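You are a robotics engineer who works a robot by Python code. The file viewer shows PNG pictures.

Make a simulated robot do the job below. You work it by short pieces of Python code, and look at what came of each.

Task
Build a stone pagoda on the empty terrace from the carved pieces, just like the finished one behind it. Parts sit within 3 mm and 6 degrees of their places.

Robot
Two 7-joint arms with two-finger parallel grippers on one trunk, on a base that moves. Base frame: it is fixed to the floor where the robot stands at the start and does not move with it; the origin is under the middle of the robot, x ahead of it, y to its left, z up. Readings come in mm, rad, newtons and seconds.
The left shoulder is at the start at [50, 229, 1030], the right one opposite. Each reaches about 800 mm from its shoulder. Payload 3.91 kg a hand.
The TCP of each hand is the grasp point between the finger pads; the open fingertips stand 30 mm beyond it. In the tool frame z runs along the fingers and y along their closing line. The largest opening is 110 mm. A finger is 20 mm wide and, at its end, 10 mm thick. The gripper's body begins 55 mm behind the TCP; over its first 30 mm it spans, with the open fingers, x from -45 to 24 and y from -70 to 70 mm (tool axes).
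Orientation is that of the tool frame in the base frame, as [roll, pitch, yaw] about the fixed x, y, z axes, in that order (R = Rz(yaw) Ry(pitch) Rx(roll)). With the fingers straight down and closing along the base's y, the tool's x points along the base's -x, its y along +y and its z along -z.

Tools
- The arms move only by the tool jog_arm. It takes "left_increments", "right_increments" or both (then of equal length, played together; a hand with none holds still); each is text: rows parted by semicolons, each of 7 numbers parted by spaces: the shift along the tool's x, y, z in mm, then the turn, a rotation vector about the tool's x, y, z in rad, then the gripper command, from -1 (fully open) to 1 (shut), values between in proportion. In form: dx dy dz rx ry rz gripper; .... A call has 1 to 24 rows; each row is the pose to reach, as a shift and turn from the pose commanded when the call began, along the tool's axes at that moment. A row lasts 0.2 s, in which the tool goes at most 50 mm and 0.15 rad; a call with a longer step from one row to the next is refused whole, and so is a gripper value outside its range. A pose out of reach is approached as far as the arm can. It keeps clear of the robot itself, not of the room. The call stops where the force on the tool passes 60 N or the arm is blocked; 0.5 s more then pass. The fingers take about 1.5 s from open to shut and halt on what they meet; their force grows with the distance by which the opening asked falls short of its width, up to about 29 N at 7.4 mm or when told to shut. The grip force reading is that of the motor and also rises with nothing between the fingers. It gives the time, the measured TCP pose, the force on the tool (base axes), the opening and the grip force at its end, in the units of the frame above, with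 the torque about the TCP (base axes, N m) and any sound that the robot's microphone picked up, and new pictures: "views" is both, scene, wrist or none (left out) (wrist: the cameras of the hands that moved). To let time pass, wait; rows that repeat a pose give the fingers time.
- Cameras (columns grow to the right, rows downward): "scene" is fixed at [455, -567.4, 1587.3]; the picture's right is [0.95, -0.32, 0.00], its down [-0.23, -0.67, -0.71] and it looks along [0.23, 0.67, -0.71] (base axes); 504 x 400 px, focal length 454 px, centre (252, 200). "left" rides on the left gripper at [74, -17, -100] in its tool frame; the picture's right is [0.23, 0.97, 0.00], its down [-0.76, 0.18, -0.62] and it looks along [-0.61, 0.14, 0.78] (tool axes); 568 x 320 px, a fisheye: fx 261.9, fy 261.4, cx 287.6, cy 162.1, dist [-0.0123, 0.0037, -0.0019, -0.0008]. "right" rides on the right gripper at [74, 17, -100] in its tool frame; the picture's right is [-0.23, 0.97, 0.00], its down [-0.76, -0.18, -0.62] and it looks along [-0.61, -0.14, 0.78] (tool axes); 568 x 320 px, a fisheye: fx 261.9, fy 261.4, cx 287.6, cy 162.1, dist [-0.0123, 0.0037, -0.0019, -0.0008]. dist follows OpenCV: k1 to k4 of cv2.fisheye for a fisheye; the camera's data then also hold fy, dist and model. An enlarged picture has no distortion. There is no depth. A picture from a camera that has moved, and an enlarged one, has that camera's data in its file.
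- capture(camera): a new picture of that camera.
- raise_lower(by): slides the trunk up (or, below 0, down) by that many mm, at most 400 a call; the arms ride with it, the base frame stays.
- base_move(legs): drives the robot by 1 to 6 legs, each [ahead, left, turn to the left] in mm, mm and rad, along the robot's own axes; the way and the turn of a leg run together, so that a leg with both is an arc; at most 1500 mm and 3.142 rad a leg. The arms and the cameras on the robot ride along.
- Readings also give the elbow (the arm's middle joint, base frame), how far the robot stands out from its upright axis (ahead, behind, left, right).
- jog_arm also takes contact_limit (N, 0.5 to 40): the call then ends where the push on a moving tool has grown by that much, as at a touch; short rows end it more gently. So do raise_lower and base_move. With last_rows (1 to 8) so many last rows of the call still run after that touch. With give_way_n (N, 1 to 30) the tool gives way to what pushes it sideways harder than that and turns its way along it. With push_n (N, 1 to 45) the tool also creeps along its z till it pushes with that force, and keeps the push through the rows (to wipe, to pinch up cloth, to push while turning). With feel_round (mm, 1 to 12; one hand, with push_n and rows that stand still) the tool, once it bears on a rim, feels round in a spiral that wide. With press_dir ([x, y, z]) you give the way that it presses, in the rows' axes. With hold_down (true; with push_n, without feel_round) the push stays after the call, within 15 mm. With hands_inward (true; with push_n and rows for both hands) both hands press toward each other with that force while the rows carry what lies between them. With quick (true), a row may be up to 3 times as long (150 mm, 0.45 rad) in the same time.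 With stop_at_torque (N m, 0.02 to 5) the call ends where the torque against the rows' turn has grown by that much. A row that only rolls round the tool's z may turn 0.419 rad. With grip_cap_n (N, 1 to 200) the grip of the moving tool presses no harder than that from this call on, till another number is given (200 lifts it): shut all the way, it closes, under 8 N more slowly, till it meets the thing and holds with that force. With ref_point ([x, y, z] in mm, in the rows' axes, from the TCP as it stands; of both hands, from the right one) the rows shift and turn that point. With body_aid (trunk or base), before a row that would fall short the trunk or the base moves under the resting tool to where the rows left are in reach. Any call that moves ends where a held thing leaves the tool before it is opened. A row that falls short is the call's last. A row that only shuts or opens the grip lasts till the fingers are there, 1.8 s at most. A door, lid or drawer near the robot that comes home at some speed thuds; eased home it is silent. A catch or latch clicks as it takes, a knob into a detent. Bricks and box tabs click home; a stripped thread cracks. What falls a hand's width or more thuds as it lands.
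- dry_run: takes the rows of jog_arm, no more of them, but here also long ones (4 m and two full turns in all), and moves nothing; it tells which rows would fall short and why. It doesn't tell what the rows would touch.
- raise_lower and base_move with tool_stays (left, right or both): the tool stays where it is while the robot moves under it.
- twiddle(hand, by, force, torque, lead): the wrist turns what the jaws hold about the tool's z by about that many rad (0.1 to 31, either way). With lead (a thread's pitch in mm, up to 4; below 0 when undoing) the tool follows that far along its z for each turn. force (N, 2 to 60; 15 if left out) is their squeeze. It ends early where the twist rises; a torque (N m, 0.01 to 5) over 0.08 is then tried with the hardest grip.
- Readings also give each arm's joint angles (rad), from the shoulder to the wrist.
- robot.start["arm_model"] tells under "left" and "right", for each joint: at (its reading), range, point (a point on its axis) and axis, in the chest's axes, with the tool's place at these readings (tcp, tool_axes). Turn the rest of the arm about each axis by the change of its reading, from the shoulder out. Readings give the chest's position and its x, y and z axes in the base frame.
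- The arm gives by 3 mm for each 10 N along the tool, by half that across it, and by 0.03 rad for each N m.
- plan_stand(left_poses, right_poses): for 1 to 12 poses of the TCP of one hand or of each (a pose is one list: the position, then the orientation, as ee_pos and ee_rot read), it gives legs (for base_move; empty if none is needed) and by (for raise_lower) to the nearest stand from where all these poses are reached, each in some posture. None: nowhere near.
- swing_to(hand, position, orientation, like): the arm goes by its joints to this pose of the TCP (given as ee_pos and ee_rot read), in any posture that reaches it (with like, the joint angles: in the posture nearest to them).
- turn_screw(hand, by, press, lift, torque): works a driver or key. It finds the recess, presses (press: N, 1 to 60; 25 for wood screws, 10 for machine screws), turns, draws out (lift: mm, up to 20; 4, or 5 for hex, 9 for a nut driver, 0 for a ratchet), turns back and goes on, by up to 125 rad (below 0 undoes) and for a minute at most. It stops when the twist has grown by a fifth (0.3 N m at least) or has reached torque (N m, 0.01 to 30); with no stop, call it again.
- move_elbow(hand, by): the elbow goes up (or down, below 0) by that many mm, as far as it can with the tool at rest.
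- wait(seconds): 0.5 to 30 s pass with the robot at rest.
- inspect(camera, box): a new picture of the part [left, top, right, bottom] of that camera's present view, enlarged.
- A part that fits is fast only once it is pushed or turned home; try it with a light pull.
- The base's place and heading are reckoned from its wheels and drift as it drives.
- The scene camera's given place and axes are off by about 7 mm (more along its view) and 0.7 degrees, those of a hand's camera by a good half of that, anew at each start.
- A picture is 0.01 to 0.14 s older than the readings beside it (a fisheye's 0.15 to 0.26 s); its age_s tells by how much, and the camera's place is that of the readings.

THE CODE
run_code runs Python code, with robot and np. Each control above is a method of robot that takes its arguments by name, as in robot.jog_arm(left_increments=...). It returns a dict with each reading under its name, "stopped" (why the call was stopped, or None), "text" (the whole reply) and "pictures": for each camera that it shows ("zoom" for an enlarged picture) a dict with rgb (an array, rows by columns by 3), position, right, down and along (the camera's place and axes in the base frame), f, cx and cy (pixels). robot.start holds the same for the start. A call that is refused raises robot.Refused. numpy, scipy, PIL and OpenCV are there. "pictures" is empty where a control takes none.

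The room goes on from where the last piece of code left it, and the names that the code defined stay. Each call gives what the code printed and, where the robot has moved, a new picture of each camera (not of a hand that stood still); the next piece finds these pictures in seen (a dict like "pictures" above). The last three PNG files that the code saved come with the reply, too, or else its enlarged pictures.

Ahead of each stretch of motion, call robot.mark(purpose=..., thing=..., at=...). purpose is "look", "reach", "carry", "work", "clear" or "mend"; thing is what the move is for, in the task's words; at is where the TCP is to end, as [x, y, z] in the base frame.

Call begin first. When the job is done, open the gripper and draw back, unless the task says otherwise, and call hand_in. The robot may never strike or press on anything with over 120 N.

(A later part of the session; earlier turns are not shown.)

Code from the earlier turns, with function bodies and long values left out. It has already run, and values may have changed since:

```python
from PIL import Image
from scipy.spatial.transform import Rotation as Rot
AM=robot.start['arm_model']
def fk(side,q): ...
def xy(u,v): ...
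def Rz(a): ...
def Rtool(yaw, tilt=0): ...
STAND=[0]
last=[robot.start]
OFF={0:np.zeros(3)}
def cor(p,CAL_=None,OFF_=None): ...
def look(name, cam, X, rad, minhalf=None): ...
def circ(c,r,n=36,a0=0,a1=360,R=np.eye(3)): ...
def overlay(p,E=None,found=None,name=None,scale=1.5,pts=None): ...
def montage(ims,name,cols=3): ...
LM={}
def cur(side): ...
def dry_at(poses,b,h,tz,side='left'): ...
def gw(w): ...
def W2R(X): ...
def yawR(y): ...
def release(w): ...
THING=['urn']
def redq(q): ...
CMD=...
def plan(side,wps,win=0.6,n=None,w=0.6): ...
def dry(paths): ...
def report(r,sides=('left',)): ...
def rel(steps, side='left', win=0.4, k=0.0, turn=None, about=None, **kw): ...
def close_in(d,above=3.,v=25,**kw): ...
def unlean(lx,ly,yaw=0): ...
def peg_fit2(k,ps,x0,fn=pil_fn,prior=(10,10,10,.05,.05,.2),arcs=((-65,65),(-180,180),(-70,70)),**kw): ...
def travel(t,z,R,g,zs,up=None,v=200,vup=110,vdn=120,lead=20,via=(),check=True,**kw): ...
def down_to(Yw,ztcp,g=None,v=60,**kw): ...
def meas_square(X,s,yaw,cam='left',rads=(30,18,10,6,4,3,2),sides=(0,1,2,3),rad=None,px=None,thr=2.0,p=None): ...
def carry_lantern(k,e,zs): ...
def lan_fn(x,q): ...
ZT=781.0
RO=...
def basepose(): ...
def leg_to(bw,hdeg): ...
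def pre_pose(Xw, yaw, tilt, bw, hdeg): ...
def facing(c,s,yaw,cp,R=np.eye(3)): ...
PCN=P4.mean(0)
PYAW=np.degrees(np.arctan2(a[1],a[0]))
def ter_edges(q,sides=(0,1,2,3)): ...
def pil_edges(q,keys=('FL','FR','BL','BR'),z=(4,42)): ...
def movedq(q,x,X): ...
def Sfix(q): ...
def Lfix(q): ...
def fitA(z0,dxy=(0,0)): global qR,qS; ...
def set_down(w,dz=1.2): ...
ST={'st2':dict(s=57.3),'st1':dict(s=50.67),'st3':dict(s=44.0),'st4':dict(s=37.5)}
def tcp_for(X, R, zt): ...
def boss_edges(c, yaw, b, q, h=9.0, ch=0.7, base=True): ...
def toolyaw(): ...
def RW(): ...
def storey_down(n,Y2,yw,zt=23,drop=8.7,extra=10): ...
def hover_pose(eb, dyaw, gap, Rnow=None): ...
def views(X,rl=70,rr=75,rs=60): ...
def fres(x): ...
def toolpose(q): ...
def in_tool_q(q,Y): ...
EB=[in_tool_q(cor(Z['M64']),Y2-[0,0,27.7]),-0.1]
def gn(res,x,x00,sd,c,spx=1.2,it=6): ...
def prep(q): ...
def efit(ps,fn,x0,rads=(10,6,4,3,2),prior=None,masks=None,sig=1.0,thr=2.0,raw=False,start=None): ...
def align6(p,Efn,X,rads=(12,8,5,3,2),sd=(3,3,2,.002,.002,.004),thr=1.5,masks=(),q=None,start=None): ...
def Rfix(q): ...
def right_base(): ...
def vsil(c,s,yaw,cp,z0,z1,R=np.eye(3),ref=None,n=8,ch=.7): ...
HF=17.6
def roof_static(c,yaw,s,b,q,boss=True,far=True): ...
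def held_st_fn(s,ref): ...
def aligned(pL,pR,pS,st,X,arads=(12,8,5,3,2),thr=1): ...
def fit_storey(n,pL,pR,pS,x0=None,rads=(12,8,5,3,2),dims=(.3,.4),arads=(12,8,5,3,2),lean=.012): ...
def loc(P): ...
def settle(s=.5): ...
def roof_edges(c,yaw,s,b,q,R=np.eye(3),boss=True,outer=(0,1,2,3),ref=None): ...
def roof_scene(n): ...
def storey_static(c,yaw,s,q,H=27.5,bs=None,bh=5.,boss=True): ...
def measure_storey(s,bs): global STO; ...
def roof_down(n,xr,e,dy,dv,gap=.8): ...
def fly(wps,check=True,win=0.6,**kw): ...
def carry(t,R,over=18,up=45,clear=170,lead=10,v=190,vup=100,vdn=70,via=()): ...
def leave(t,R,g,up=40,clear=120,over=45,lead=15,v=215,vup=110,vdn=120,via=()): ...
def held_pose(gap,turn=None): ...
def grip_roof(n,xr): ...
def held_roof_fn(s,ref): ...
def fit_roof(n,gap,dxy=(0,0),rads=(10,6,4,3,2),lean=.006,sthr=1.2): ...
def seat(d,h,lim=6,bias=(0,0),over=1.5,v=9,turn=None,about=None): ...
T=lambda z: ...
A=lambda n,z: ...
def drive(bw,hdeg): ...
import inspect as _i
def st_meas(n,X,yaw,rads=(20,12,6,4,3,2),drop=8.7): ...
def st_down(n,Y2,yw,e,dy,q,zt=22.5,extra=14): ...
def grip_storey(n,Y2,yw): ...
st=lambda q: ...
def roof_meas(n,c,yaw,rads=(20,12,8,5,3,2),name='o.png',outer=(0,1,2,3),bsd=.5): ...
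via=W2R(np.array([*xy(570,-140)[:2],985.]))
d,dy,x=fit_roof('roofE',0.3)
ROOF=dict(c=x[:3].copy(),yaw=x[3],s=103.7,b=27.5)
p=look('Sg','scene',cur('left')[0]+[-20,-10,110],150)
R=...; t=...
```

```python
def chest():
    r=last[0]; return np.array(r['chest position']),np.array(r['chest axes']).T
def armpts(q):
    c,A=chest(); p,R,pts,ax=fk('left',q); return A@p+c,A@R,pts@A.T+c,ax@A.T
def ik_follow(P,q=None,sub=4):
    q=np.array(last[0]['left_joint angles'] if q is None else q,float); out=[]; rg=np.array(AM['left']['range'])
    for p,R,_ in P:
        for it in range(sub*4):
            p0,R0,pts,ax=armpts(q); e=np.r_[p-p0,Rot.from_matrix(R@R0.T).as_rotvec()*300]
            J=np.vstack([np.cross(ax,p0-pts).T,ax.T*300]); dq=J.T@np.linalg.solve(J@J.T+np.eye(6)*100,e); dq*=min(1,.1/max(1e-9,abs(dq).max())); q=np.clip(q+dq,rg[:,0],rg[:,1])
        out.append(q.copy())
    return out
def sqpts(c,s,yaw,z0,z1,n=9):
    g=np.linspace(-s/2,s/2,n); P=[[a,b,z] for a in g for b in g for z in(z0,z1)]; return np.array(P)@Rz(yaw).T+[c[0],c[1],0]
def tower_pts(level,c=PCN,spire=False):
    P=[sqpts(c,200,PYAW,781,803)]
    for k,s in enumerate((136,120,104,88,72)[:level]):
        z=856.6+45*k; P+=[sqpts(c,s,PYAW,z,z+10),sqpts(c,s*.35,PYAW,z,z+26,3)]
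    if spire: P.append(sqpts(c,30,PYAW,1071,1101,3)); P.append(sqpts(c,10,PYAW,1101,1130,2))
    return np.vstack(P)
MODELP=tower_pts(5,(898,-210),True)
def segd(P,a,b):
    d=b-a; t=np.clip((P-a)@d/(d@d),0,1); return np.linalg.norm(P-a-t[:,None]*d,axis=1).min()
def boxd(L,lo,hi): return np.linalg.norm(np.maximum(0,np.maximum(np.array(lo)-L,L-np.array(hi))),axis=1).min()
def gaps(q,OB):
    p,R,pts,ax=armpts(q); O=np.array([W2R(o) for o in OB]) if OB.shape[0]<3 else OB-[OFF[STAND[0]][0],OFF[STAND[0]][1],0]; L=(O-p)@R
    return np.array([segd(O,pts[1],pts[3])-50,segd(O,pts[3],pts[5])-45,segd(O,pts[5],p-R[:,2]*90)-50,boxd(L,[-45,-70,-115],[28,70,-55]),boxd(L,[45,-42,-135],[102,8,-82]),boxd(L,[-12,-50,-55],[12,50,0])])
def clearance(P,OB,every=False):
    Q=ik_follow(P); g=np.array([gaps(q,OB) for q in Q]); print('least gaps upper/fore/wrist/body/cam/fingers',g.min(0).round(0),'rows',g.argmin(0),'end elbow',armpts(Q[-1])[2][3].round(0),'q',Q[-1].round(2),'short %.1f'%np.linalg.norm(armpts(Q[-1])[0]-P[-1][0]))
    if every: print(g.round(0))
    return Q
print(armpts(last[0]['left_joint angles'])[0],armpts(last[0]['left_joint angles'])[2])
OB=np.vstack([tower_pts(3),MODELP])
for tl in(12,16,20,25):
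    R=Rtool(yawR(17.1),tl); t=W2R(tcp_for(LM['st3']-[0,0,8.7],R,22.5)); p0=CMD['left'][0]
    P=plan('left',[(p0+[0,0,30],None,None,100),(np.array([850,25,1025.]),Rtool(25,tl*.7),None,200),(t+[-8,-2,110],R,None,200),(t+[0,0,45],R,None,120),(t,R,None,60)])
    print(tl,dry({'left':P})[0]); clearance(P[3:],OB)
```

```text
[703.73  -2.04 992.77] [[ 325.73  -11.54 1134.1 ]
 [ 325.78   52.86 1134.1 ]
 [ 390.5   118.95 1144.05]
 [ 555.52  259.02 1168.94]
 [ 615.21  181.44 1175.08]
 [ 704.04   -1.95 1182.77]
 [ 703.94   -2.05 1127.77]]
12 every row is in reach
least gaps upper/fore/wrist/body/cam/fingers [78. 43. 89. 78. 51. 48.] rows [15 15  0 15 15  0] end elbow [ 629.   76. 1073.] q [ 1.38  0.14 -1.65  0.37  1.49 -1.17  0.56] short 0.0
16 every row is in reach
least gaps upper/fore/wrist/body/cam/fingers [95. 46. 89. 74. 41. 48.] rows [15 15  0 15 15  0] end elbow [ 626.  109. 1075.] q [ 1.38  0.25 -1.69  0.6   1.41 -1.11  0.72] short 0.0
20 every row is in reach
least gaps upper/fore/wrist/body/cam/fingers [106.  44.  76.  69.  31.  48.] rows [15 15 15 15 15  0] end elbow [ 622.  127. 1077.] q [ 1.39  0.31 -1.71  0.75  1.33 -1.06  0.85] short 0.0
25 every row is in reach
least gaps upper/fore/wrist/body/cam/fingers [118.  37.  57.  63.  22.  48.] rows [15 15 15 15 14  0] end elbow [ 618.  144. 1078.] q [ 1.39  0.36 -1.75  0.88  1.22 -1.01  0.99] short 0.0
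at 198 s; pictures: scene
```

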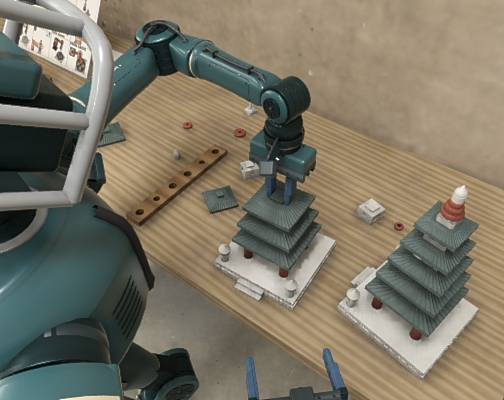

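```python
release(43)
THING[0]='third storey'
R3=Rtool(yawR(17.1),18); t3=W2R(tcp_for(LM['st3']-[0,0,8.7],R3,23)); p0=CMD['left'][0]
robot.mark(purpose='reach',thing=THING[0],at=t3.tolist())
hv=t3+[0,0,48]
wps=[(p0+[0,0,32],None,None,100),(np.array([850,25,1028.]),Rtool(25,13),gw(60),200),(t3+[-8,-2,115],R3,gw(68),200),(hv,R3,None,120)]
clearance(plan('left',wps)[3:],OB)
r=fly(wps)
print(gaps(last[0]['left_joint angles'],OB))
m=st_meas('st3',LM['st3'],17.1,rads=(30,18,10,6,4,3,2))
```

```text
left t 199.0 pos [704.9  -2.3 993.5] yaw 37.45 z [-0.0019, -0.0007, -1.0] F [0.4, -0.9, 3.2] T [0.01, 0.03, 0.03] w 42.5 gf 0.0
   q [1.724, 0.791, -1.602, 1.909, 1.698, -1.607, 1.773] elbow [557.8, 255.8, 1167.9] chest [275.5, -176.3, 1134.1]
least gaps upper/fore/wrist/body/cam/fingers [128.  81.  91.  90.  46.  50.] rows [11 11  0 11 11  0] end elbow [ 624.  133. 1102.] q [ 1.47  0.33 -1.69  0.78  1.38 -1.17  0.82] short 0.0
15 rows; every row is in reach
left t 202.3 pos [954.   36.  871.1] yaw 16.57 z [0.2981, 0.0844, -0.9508] F [-0.5, -0.2, -0.3] T [-0.01, 0.02, -0.01] w 67.6 gf 0.0
   q [1.468, 0.33, -1.677, 0.792, 1.368, -1.178, 0.822] elbow [625.9, 134.7, 1103.3] chest [275.6, -176.1, 1134.3]
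   err [-0.4  -2.42  1.23 -3.94 -2.06 -5.16] F [-0.5, -0.2, -0.3]
[128.53  81.63  96.54  86.63  44.47  94.3 ]
square at [958.13  43.18 808.7 ] d [ 0.45 -1.72] size 44.42 yaw 16.92 by size [957.19  42.72 809.94] 0.22 [59]
grip point in tool [14.61  0.74 69.01] yaw-tool 0.13
at 203 s; pictures: scene, left, o.png
```

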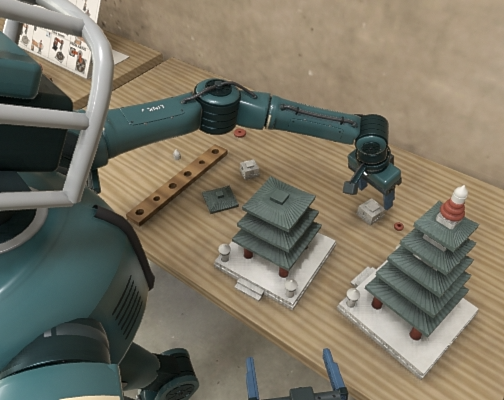

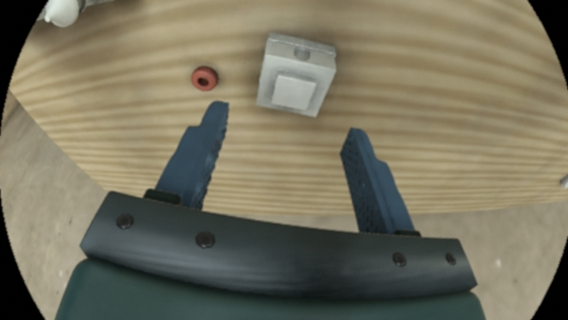

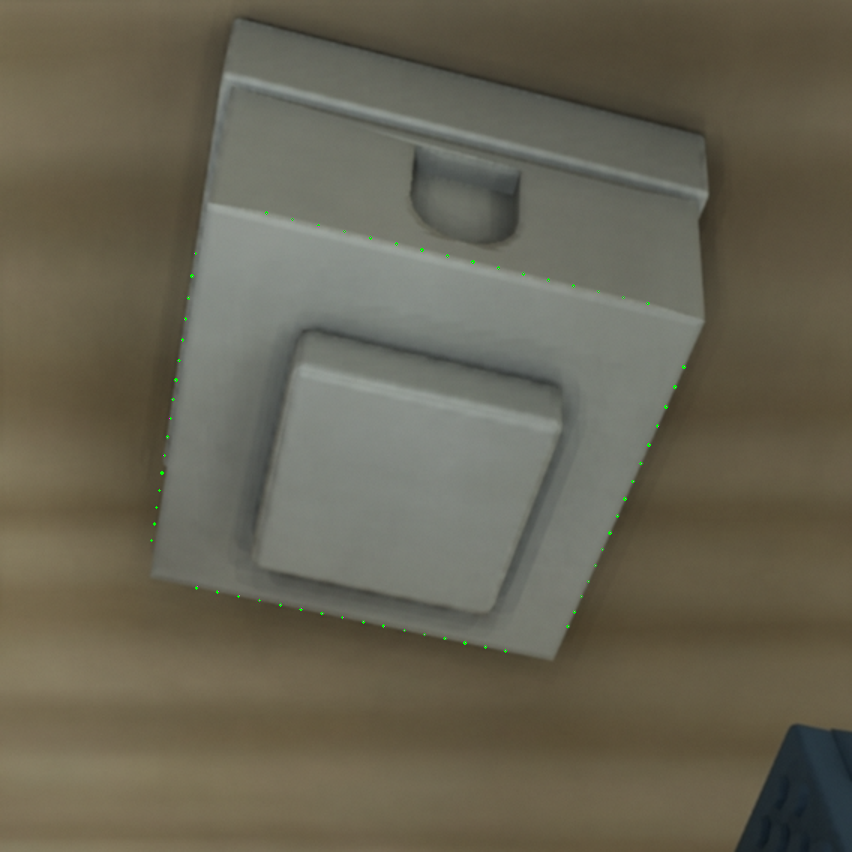

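```python
pl=look('ringS_L','left',[1001,-11,790],22); ps=look('ringS_S','scene',[1001,-11,790],25)
montage([overlay(cor(pl),circ([1001,-11,790.7],11)),overlay(cor(ps),circ([1001,-11,790.7],11))],'r.png')
def st_down(n,Y2,yw,e,dy,q,zt=22.5,extra=14):
    tp,R=toolpose(q); d=R@(e-[0,0,zt])
    r=rel([(d*[1,1,.45],gw(ST[n]['s']+2+extra),55),(d,None,50)],quiet=True,turn=np.radians([0,0,dy]) if abs(dy)>.6 else None,about=Y2 if abs(dy)>.6 else None); settle()
    return st_meas(n,Y2,yw)
ST['st3']['s']=44.1
m=st_down('st3',*m,zt=23)
print(gaps(last[0]['left_joint angles'],OB))
```

```text
err [ 1.09 -2.94  1.4  -0.3  -0.97 -2.92] F [0.2, 0.0, 0.1]
   moved [  1.8   0.  -48.2] asked [  0.11   0.72 -48.28]
square at [955.83  41.74 809.94] d [-1.36 -0.98] size 43.25 yaw 16.83 by size [957.73  42.67 808.33] 0.2 [62]
grip point in tool [ 0.27 -0.25 23.12] yaw-tool -0.01
[100.92  45.78  82.99  71.01  35.13  71.77]
at 205 s; pictures: scene, left, r.png, o.png
```

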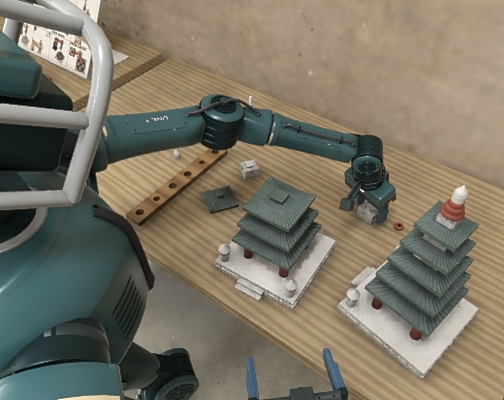

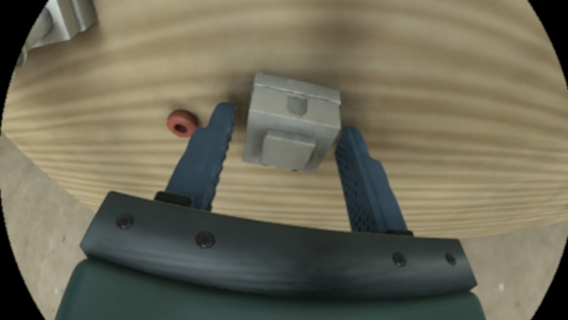

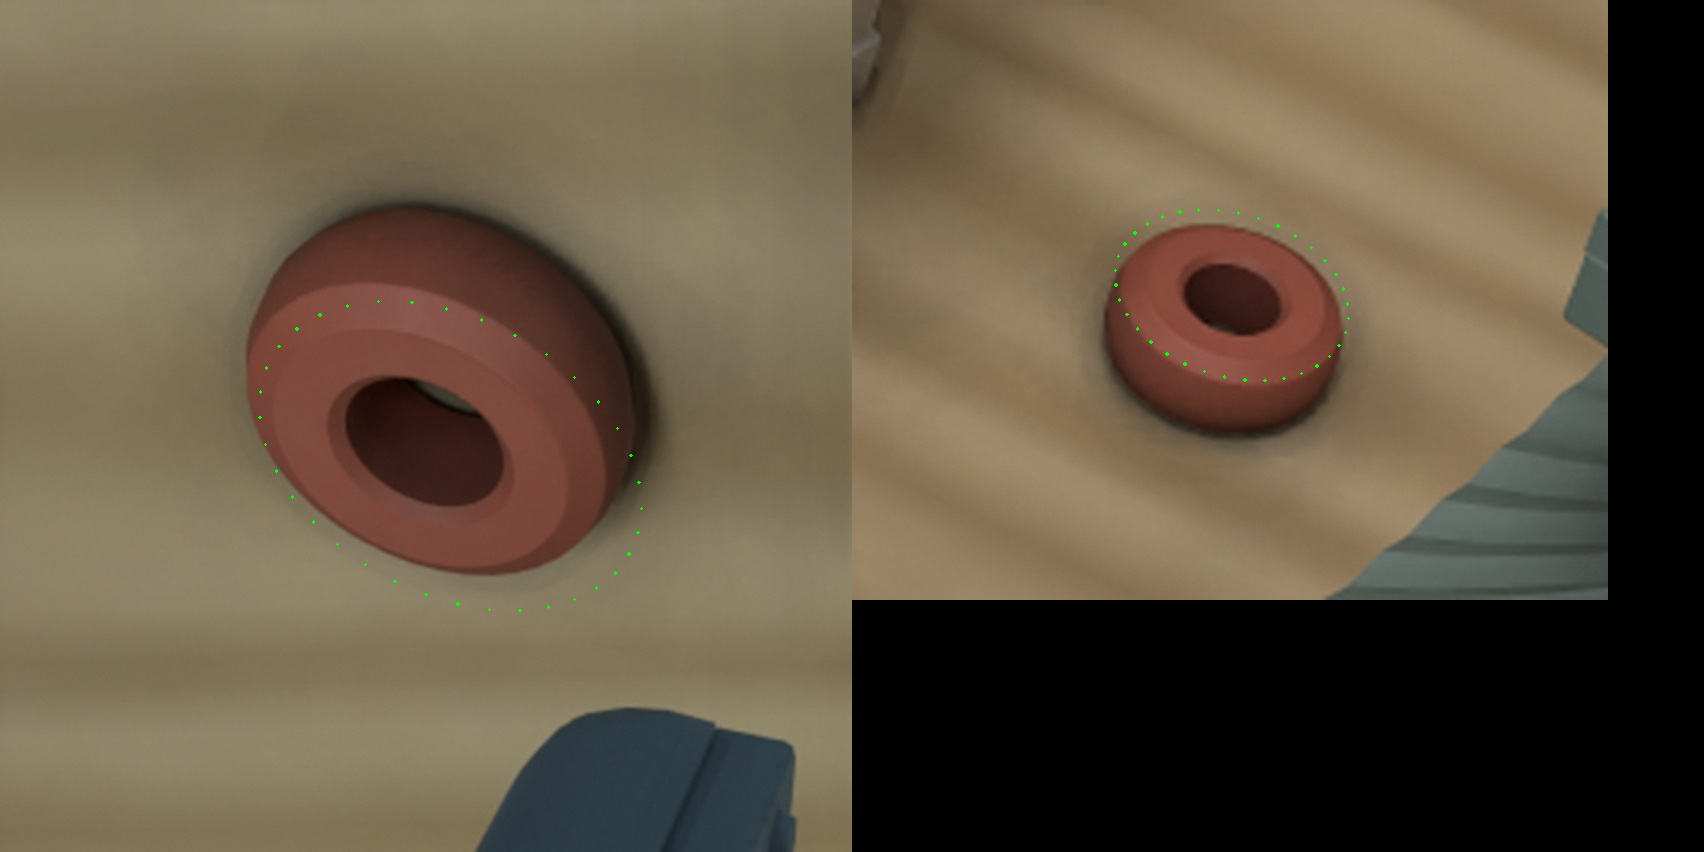

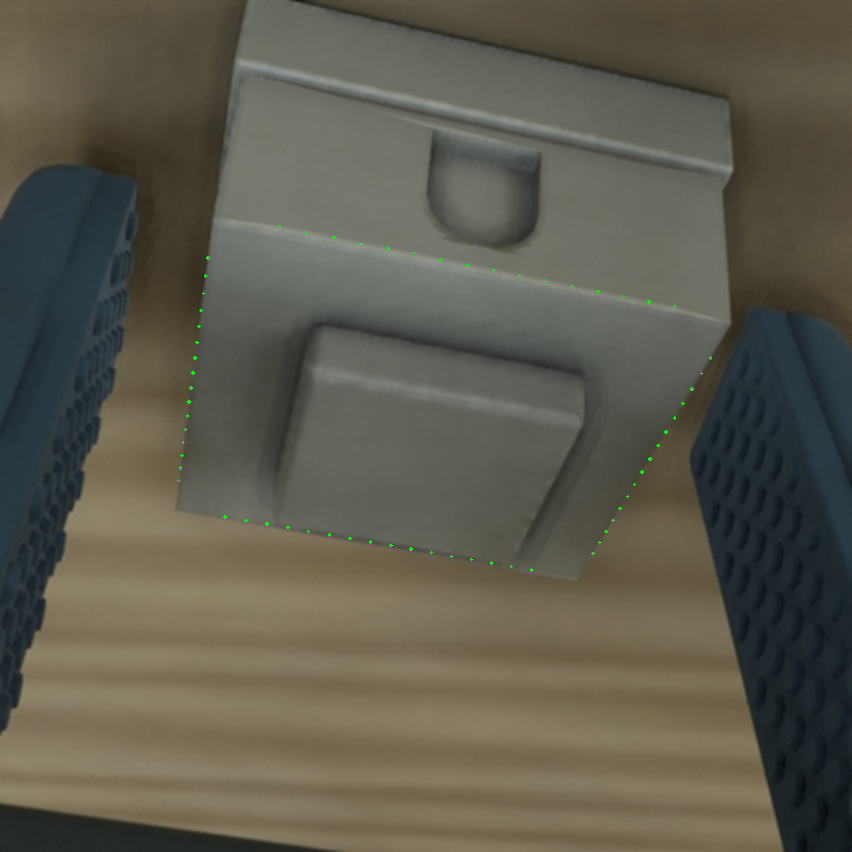

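```python
LM['ringS']=np.array([1000.2,-11.5,790.7])
Y2,yw=grip_storey('st3',m[0],m[1])
TOP=dict(c=ROOF['c']+[0,0,HF],yaw=ROOF['yaw'])
t,R=held_pose(19); print(t,CMD['left'][0])
def heldgap(P,OB,half,eb=None,H=30):
    O=OB-[OFF[STAND[0]][0],OFF[STAND[0]][1],0]; out=[]
    for p,R,_ in P:
        c=p+R@(EB[0] if eb is None else eb); D=O-c; out.append(np.hypot(np.maximum(0,np.hypot(D[:,0],D[:,1])-half),np.maximum(0,np.maximum(-D[:,2],D[:,2]-H))).min())
    return np.array(out).round(0)
p0=CMD['left'][0]; R0=CMD['left'][1]
def slerp(R0,R1,f): return Rot.from_rotvec(Rot.from_matrix(R1@R0.T).as_rotvec()*f).as_matrix()@R0
wps=[(p0+[0,0,60],None,None,100),(np.array([925,33,975.]),slerp(R0,R,.2),None,170),(np.array([825,17,t[2]+14]),slerp(R0,R,.55),None,190),(t+[10,1,14],R,None,190),(t,None,None,70)]
P=plan('left',wps); clearance(P,OB); print(heldgap(P,OB,33)); print(dry({'left':P}))
```

```text
left t 206.1 pos [955.6  36.4 823.1] yaw 16.70 z [0.2969, 0.0885, -0.9508] F [0.0, -0.2, 1.3] T [0.02, 0.01, 0.0] w 43.9 gf 28.6
   q [1.388, 0.278, -1.705, 0.682, 1.375, -1.086, 0.787] elbow [623.4, 120.1, 1079.8] chest [275.8, -177.3, 1134.5]
square at [958.1   42.95 808.33] d [0.37 0.28] size 43.97 yaw 16.63 by size [958.39  43.09 808.09] 0.42 [58]
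grip point in tool [-0.32  0.04 23.73] yaw-tool -0.22
EB [array([ 5.46,  0.08, 41.51]), np.float64(-0.21587401027542086)]
[ 697.84   -6.22 1024.26] [954.51  39.14 821.6 ]
least gaps upper/fore/wrist/body/cam/fingers [103.  48.  84.  74.  36.  48.] rows [ 0  0  0  0  0 16] end elbow [ 561.  244. 1198.] q [ 1.84  0.73 -1.63  2.07  1.51 -1.71  1.98] short 0.0
[ 89.  89.  90.  93. 100. 115. 122. 107.  87.  61.  43.  40.  24.  22.  16.  12.  10.]
['every row is in reach']
at 207 s; pictures: scene, left, o.png
```

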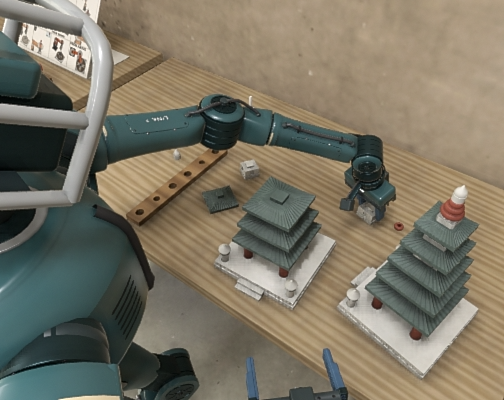

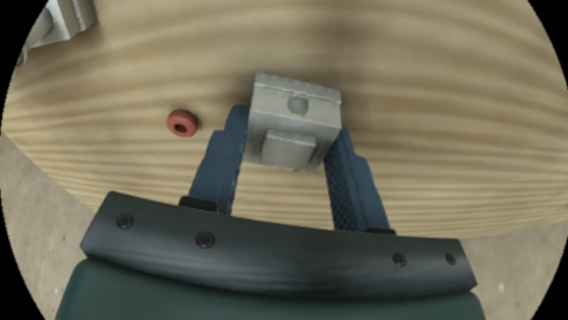

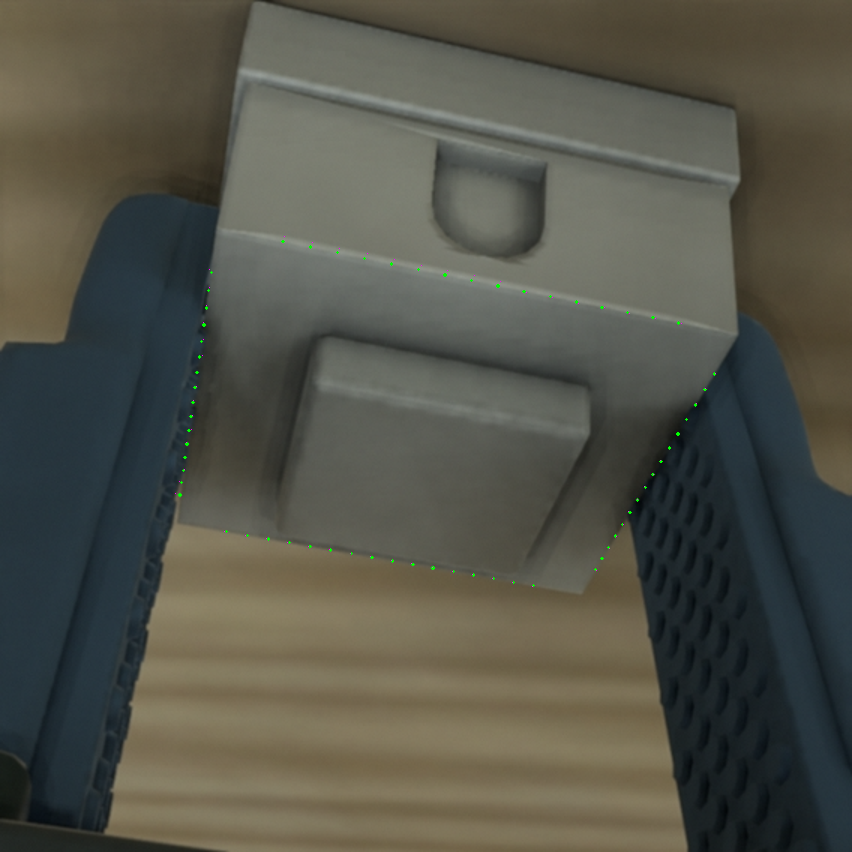

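```python
robot.mark(purpose='carry',thing=THING[0],at=(t-[0,0,19]).tolist())
fly(wps)
pL,pR,pS=views(TOP['c']+[0,0,15],68,62,62)
d,dy,x=fit_storey('st3',pL,pR,pS)
```

```text
17 rows; every row is in reach
left t 210.4 pos [ 697.8   -6.8 1025.5] yaw 37.73 z [0.2463, 0.1864, -0.9511] F [-0.4, 0.7, -1.3] T [0.02, -0.01, 0.02] w 43.9 gf 29.0
   q [1.822, 0.733, -1.623, 2.073, 1.503, -1.707, 1.974] elbow [564.0, 243.9, 1198.2] chest [276.2, -175.6, 1137.1]
   err [-0.04 -0.58  1.24 -2.79 -1.98 -7.01] F [-0.4, 0.7, -1.3]
  align6 right [ 0.06 -0.45 -0.15] [0.02 0.05 0.08] med 0.22 160 / 172
  align6 right [ 0.18  0.01 -0.19] [ 0.  0. -0.] med 0.18 68 / 104
  align6 left [-1.18  1.5  -0.14] [-0.   -0.    0.16] med 0.14 52 / 52
by hand camera alone [-0.12 -0.01 19.17] -0.02
piece-seat [ 0.05 -0.08 18.86] yaw 0.01 lean [0.14 0.17] [46.08 27.73] 0.26 [72, 80, 40]
   left [-0.12  0.03 18.86] 0.15 0.16 [71]
   right [ 0.45  0.61 19.11] 0.23 0.16 [80]
   scene [-0.1   0.14 18.86] 0.24 0.14 [41]
at 211 s; pictures: scene, left, m.png
```

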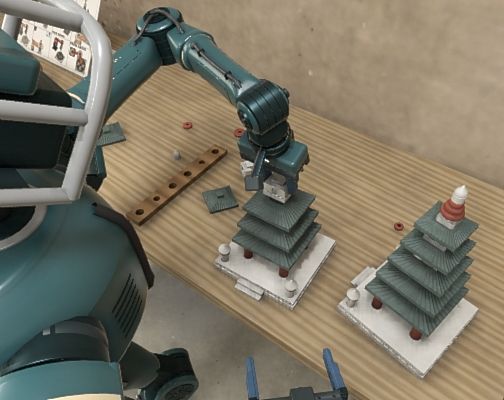

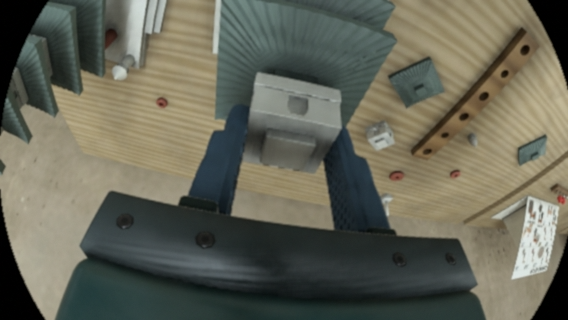

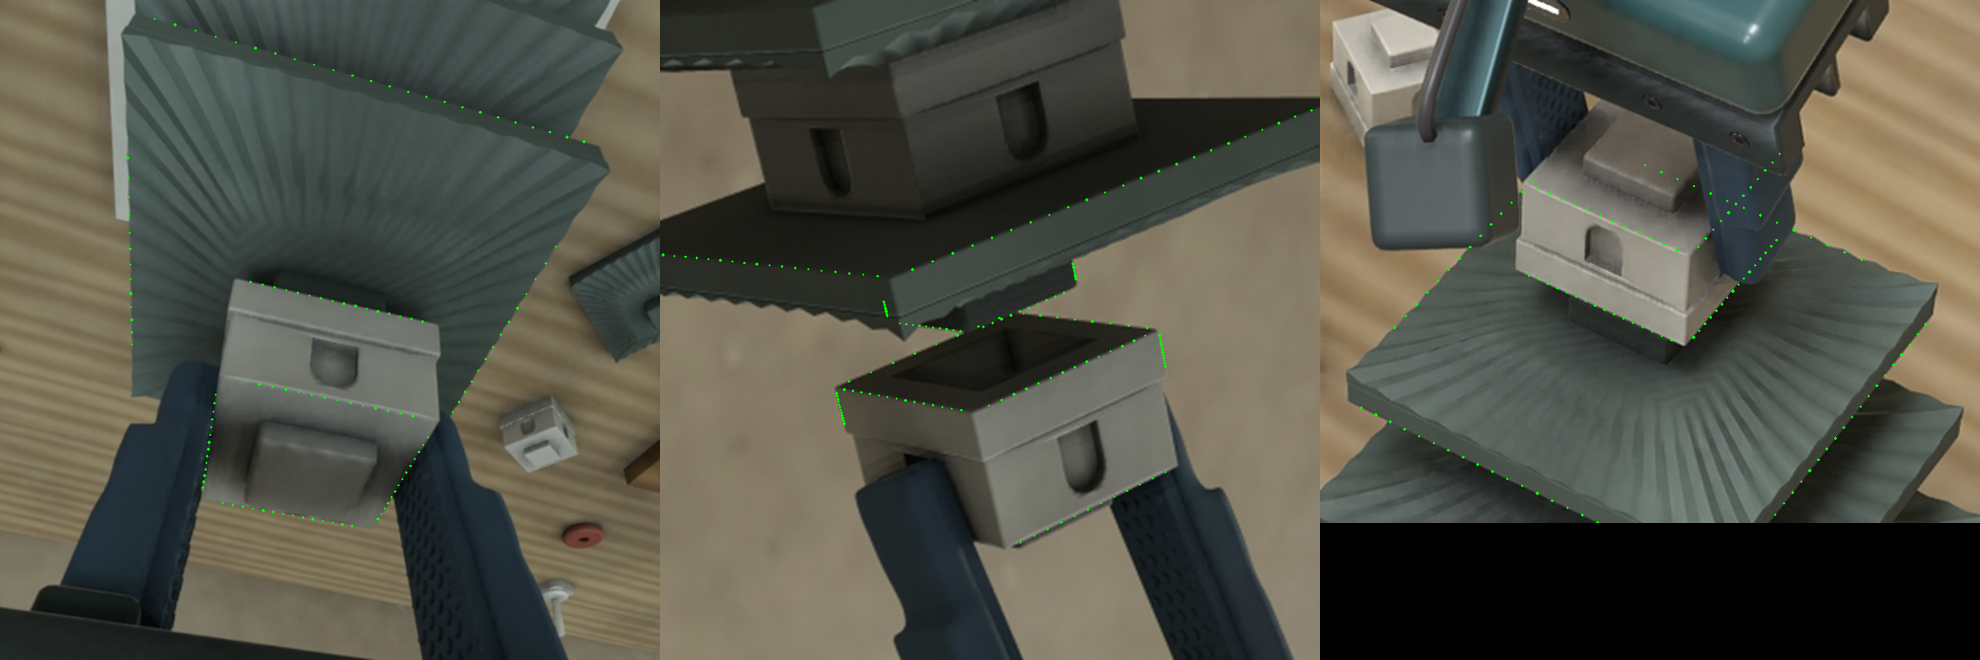

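```python
r=seat(d,8,lim=6,bias=(.2,.2),over=1.2)
pL,pR,pS=views(TOP['c']+[0,0,8],68,62,62)
d,dy,x=fit_storey('st3',pL,pR,pS)
```

```text
left t 213.7 pos [ 697.4   -6.7 1005.3] yaw 37.71 z [0.2452, 0.1878, -0.9511] F [0.2, 0.3, 0.0] T [0.03, 0.0, 0.0] w 43.9 gf 28.8
   q [1.82, 0.733, -1.674, 2.087, 1.477, -1.665, 1.991] elbow [564.9, 245.0, 1192.5] chest [276.1, -175.1, 1133.4]
   err [-0.59 -0.75  1.1  -1.29 -0.81 -7.4 ] F [0.2, 0.3, 0.0]
   moved [ -0.6   0.4 -20.1] asked [  0.15   0.28 -20.06]
  align6 right [ 0.06 -0.49 -0.06] [0.02 0.05 0.06] med 0.23 162 / 172
  align6 right [ 0.5  -0.12 -0.23] [ 0. -0. -0.] med 0.16 45 / 104
  align6 left [-0.45  0.08  0.31] [-0.    0.    0.03] med 0.18 50 / 52
by hand camera alone [-0.5  -0.12 -0.44] -0.13
piece-seat [-0.48 -0.2  -0.57] yaw -0.12 lean [0.09 0.17] [45.96 27.58] 0.37 [71, 49, 41]
   left [-0.48 -0.12 -0.57] -0.14 0.24 [71]
   right [-0.27  0.26 -0.42] 0.11 0.14 [48]
   scene [-1.11  0.16 -0.57] 0.06 0.2 [40]
at 214 s; pictures: scene, left, m.png
```

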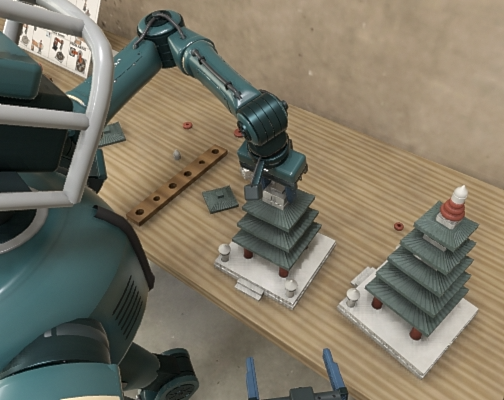

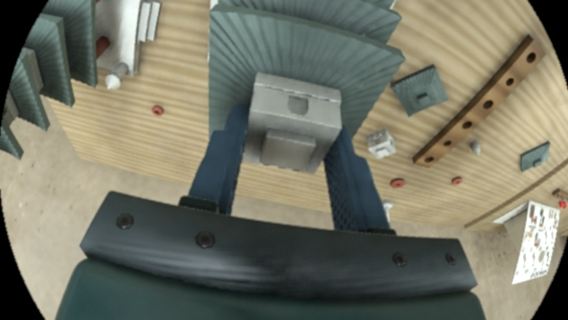

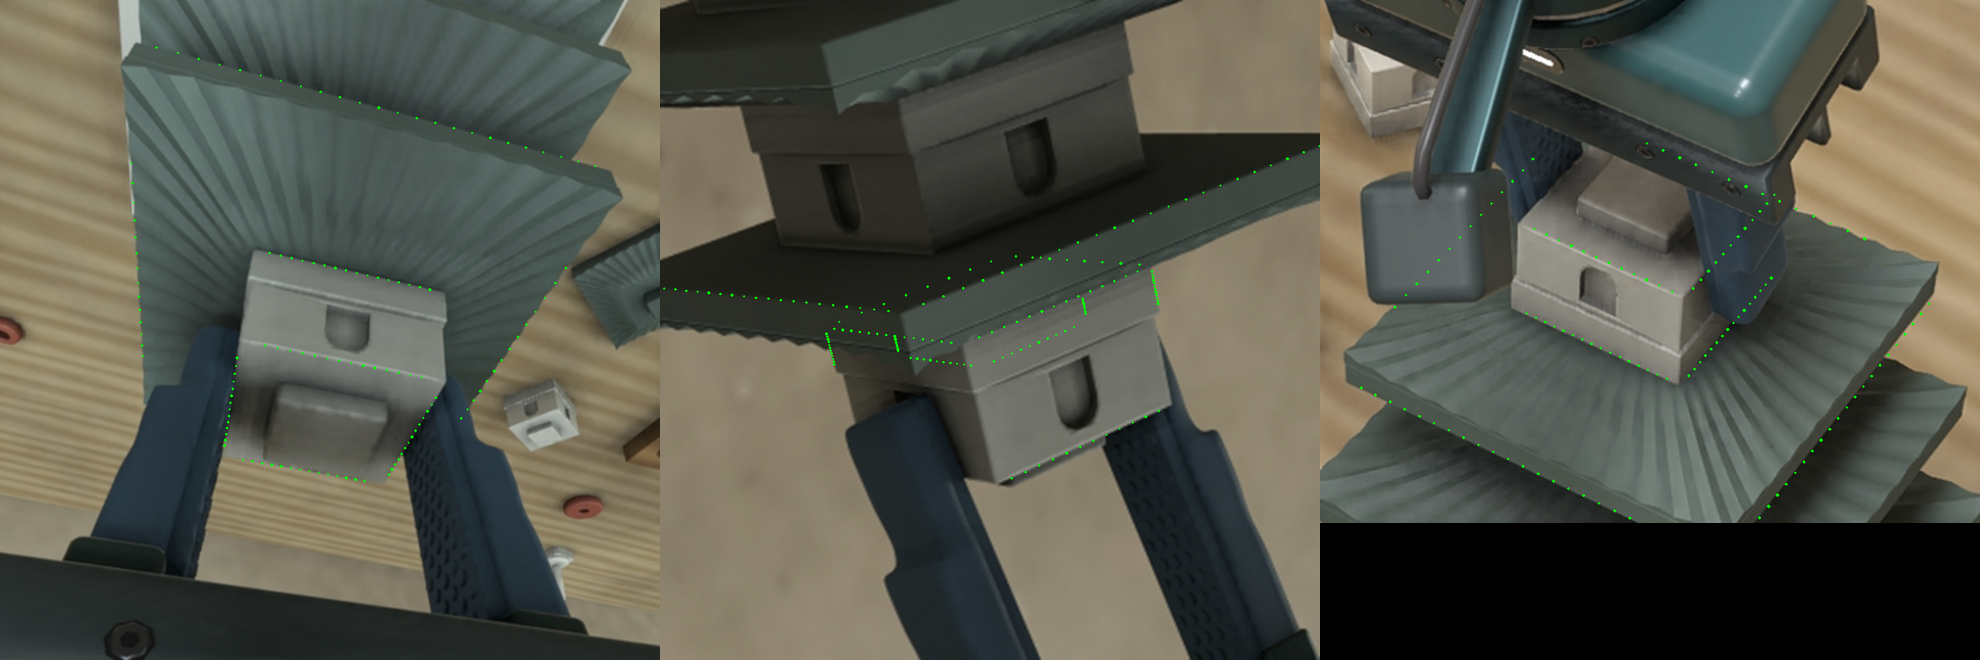

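```python
STO=dict(c=TOP['c']+[-.4,0,-.2],yaw=TOP['yaw'])
RO['roofC']['b']=21.5
im=roof_scene('roofC'); im.save('s.png')
tE=W2R(np.array([*LM['roofC'][:2],868.])); RE=Rtool(yawR(RO['roofC']['yaw'])); p0=CMD['left'][0]; R0=CMD['left'][1]
v1=W2R(np.array([620,150,1035.])); v2=W2R(np.array([500,380,965.]))
wps=[(p0+[0,0,34],None,None,110),(v1,slerp(R0,RE,.35),None,215),(v2,slerp(R0,RE,.8),gw(46),215),(tE+[8,-13,30],RE,gw(46),215),(tE,None,None,120)]
P=plan('left',wps); clearance(P,np.vstack([tower_pts(3),sqpts(PCN,44,PYAW,964,997,3)])); print(dry({'left':P}))
```

```text
roofC [395.98 562.39   5.77  87.76] 0.17 [58]
least gaps upper/fore/wrist/body/cam/fingers [262. 149.  46.  60.  91.   7.] rows [0 0 0 0 0 0] end elbow [ 204.  336. 1091.] q [ 1.86  2.06 -1.89  1.25  1.46 -1.47 -0.68] short 0.0
['every row is in reach']
at 214 s; pictures: scene, s.png
```

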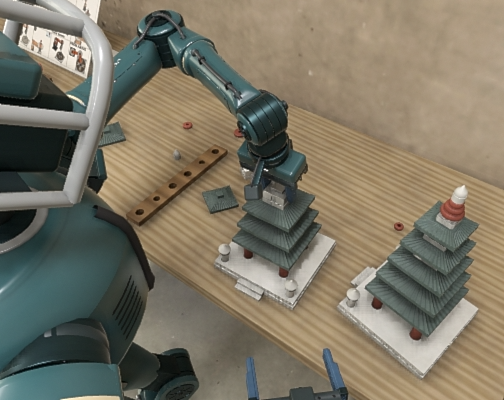

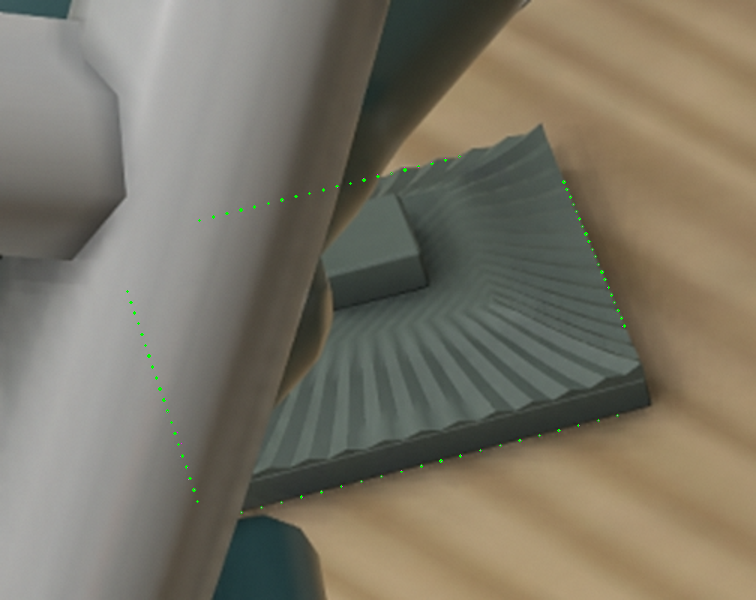

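```python
wps[0]=(p0+[0,0,40],None,None,110); wps[1]=(v1+[0,0,8],slerp(R0,RE,.35),None,215)
P=plan('left',wps); print([(p-p0).round(1).tolist() for p,_,_ in P[:5]])
release(61)
THING[0]='fourth roof'
robot.mark(purpose='reach',thing=THING[0],at=(tE-[0,0,41]).tolist())
r=fly(wps)
m=roof_meas('roofC',[*LM['roofC'][:2],ZT],RO['roofC']['yaw'],bsd=1.)
measure_storey(44.1,25)
```

```text
[[-0.0, 0.0, 2.6], [-0.0, 0.1, 12.7], [-2.8, 5.8, 27.5], [-12.4, 25.5, 37.3], [-28.4, 58.6, 39.5]]
left t 214.7 pos [ 696.8   -6.7 1004.8] yaw 37.71 z [0.2452, 0.1878, -0.9511] F [-0.1, -0.7, 0.0] T [0.0, 0.01, -0.01] w 60.5 gf 0.1
   q [1.819, 0.733, -1.674, 2.087, 1.475, -1.665, 1.993] elbow [561.7, 242.6, 1194.1] chest [276.2, -175.1, 1133.4]
22 rows; every row is in reach
left t 219.6 pos [405.3 561.8 867.3] yaw 5.25 z [-0.0008, -0.0027, -1.0] F [0.8, -0.3, 0.2] T [0.0, 0.0, 0.03] w 46.1 gf 0.0
   q [1.819, 2.037, -1.894, 1.227, 1.503, -1.442, -0.695] elbow [206.9, 335.3, 1100.5] chest [276.2, -175.1, 1133.6]
   err [ 3.65  1.55 -0.7  -2.68  0.75 -5.05] F [0.8, -0.3, 0.2]
  no near eave [397.6  563.31 781.8    5.56  22.5 ] 0.27
roof [397.91 563.32 781.54   5.58  22.76] 0.31 [117] flat top in tool [ 1.81 -0.41 68.93] gap 40.9 yaw-tool -0.02
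  align6 right [ 0.08 -0.4  -0.17] [0.02 0.04 0.06] med 0.20 160 / 172
storey [ -1.39  -0.4  963.81] yaw -0.13 [44.25 27.3  24.87  5.33] 0.4 [72, 100]
at 220 s; pictures: scene, left, o.png, m.png
```

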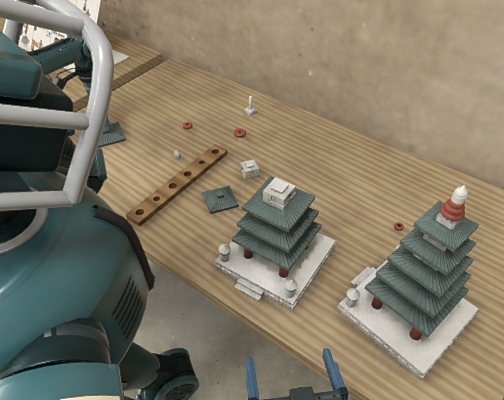

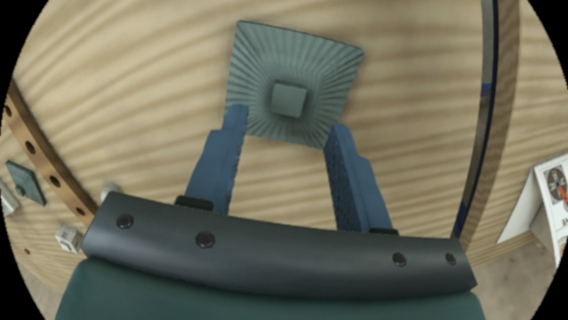

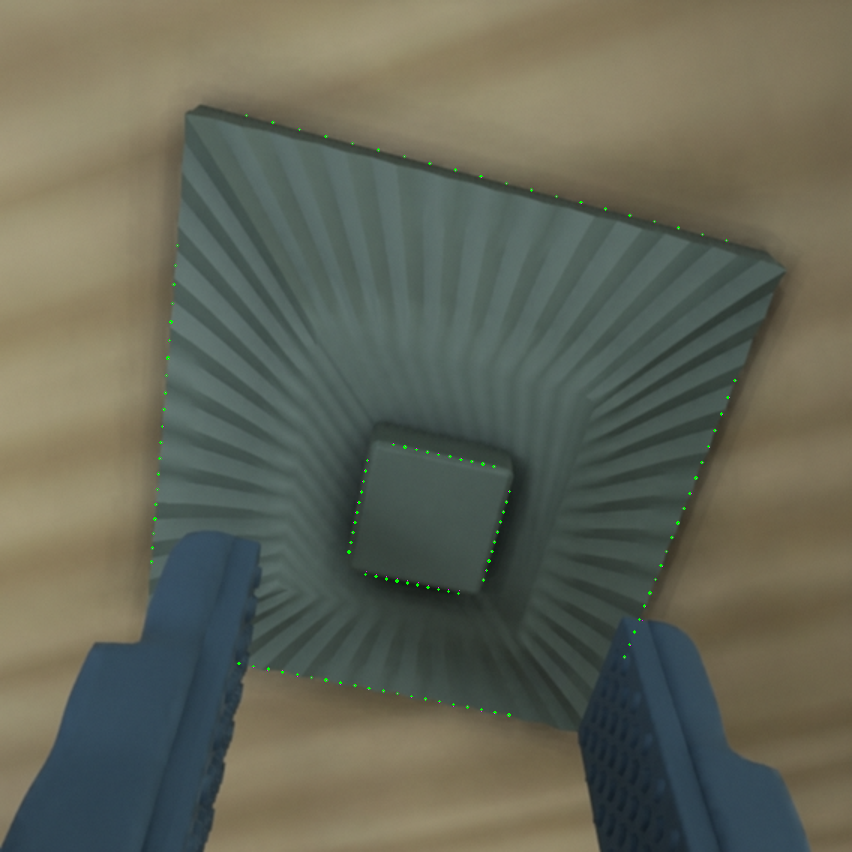

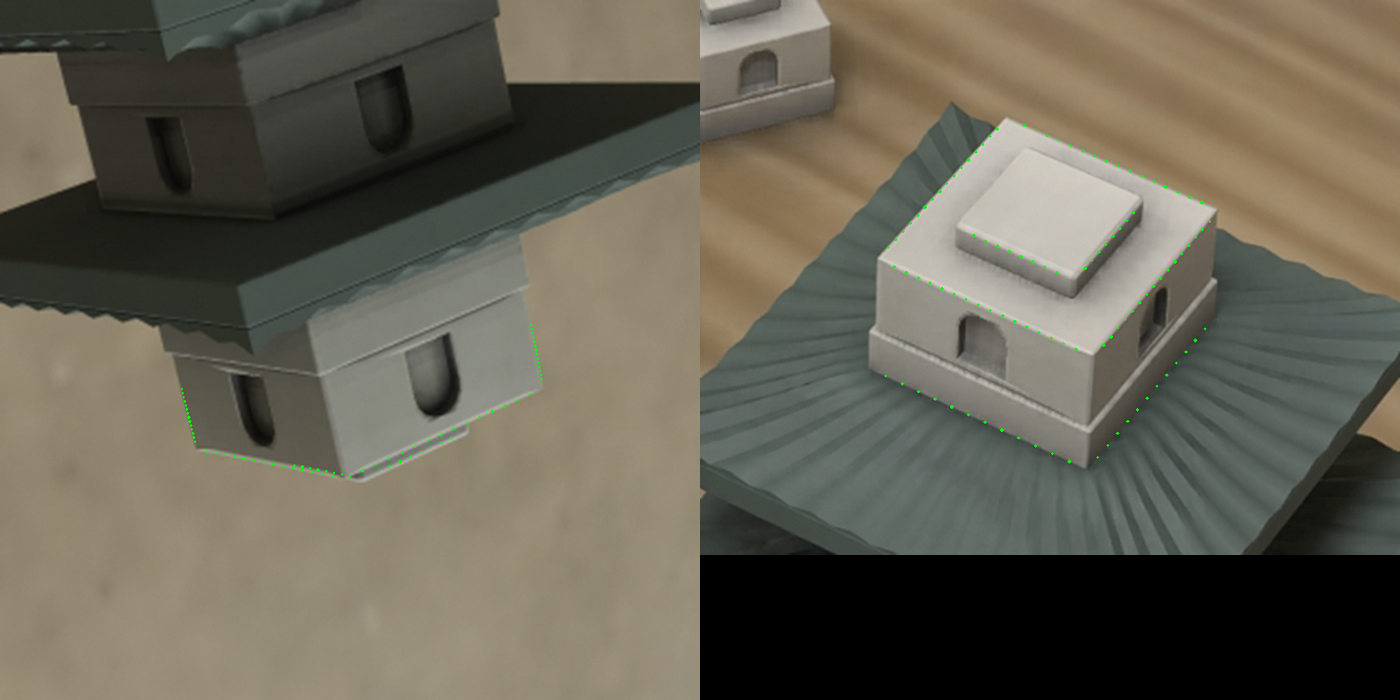

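```python
RO['roofC']['b']=22.
m=roof_down('roofC',m[0],m[1],m[2],m[3]+[.7,0,0],gap=1.0)
```

```text
err [ 2.31 -0.57 -1.67 -0.68  0.94 -5.05] F [0.1, 0.2, 0.4]
   moved [ -2.1  -3.  -40.7] asked [ -1.06  -0.88 -39.93]
  no near eave [396.42 562.83 781.69   5.52  22.05] 0.34
roof [396.62 562.87 781.58   5.59  22.01] 0.31 [113] flat top in tool [ 0.04  1.19 29.03] gap 1.0 yaw-tool 0.07
at 223 s; pictures: scene, left, o.png
```

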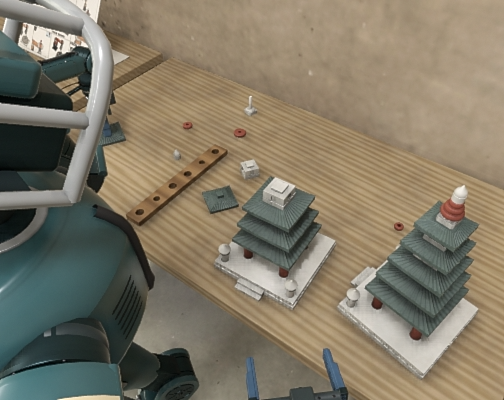

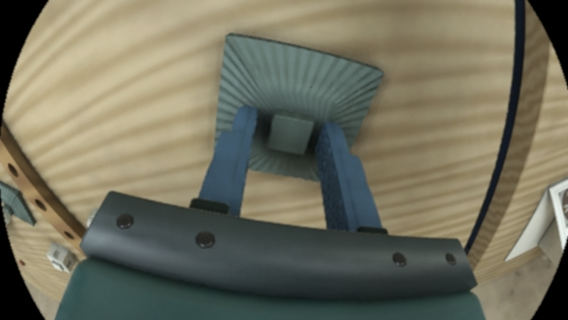

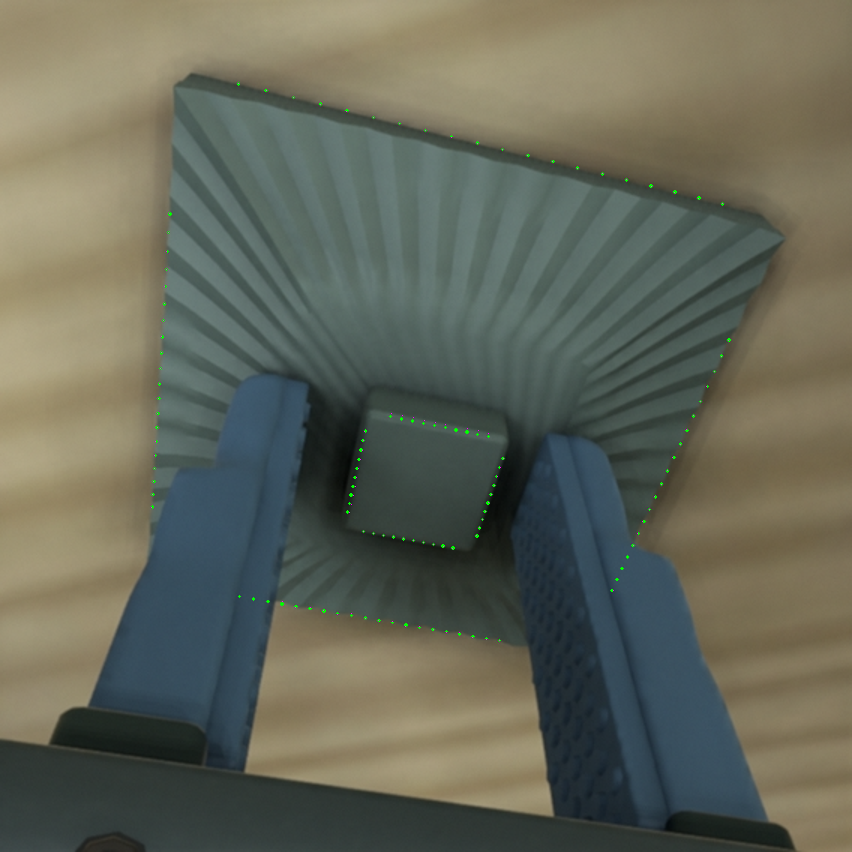

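```python
xr=grip_roof('roofC',m[0])
TOP=dict(c=STO['c']+[0,0,STO['H']],yaw=STO['yaw']); print(TOP)
t,R=held_pose(17); p0=CMD['left'][0]; R0=CMD['left'][1]; print(t,p0)
u=(t-p0)*[1,1,0]; L=np.linalg.norm(u); u/=L
wps=[(p0+[0,0,40],None,None,100),(np.array([*(p0+u*L*.35)[:2],975.]),slerp(R0,R,.35),None,200),(np.array([*(t-u*150)[:2],t[2]+14]),slerp(R0,R,.8),None,200),(t-u*10+[0,0,14],R,None,190),(t,None,None,70)]
P=plan('left',wps); OB=np.vstack([tower_pts(3),sqpts(PCN,44,PYAW,964,991,5),sqpts(PCN,25,PYAW,991,997,3),MODELP]); clearance(P,OB); print(heldgap(P,OB,62)); print(dry({'left':P}))
```

```text
left t 223.6 pos [403.  559.  826.6] yaw 5.25 z [-0.0009, -0.0007, -1.0] F [-0.2, 0.3, 0.6] T [-0.06, 0.03, -0.01] w 21.3 gf 29.2
   q [1.894, 2.032, -2.056, 1.194, 1.51, -1.34, -0.703] elbow [211.7, 337.5, 1085.7] chest [277.2, -176.7, 1134.3]
  no near eave [396.56 561.97 781.76   5.54  22.1 ] 0.47
roof [396.81 562.01 781.68   5.58  22.03] 0.23 [94] flat top in tool [-0.05  0.21 28.96] gap 1.0 yaw-tool 0.06
EB [array([-0.07,  0.25, 46.56]), np.float64(0.05683086239710633)]
{'c': array([699.31,   1.66, 991.11]), 'yaw': np.float64(37.99992842895714)}
[ 702.78   -1.92 1054.67] [400.59 559.37 828.07]
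least gaps upper/fore/wrist/body/cam/fingers [269. 198.  98. 113. 144.  58.] rows [23 23 23 23 23 23] end elbow [ 554.  255. 1199.] q [ 1.85  0.78 -1.56  1.87  1.82 -1.71  1.77] short 0.0
[467. 467. 463. 449. 422. 390. 359. 330. 303. 277. 254. 221. 190. 156. 123.  96.  75.  50.  29.  25.  22.  17.  12.  11.]
['every row is in reach']
at 224 s; pictures: scene, left, o.png
```

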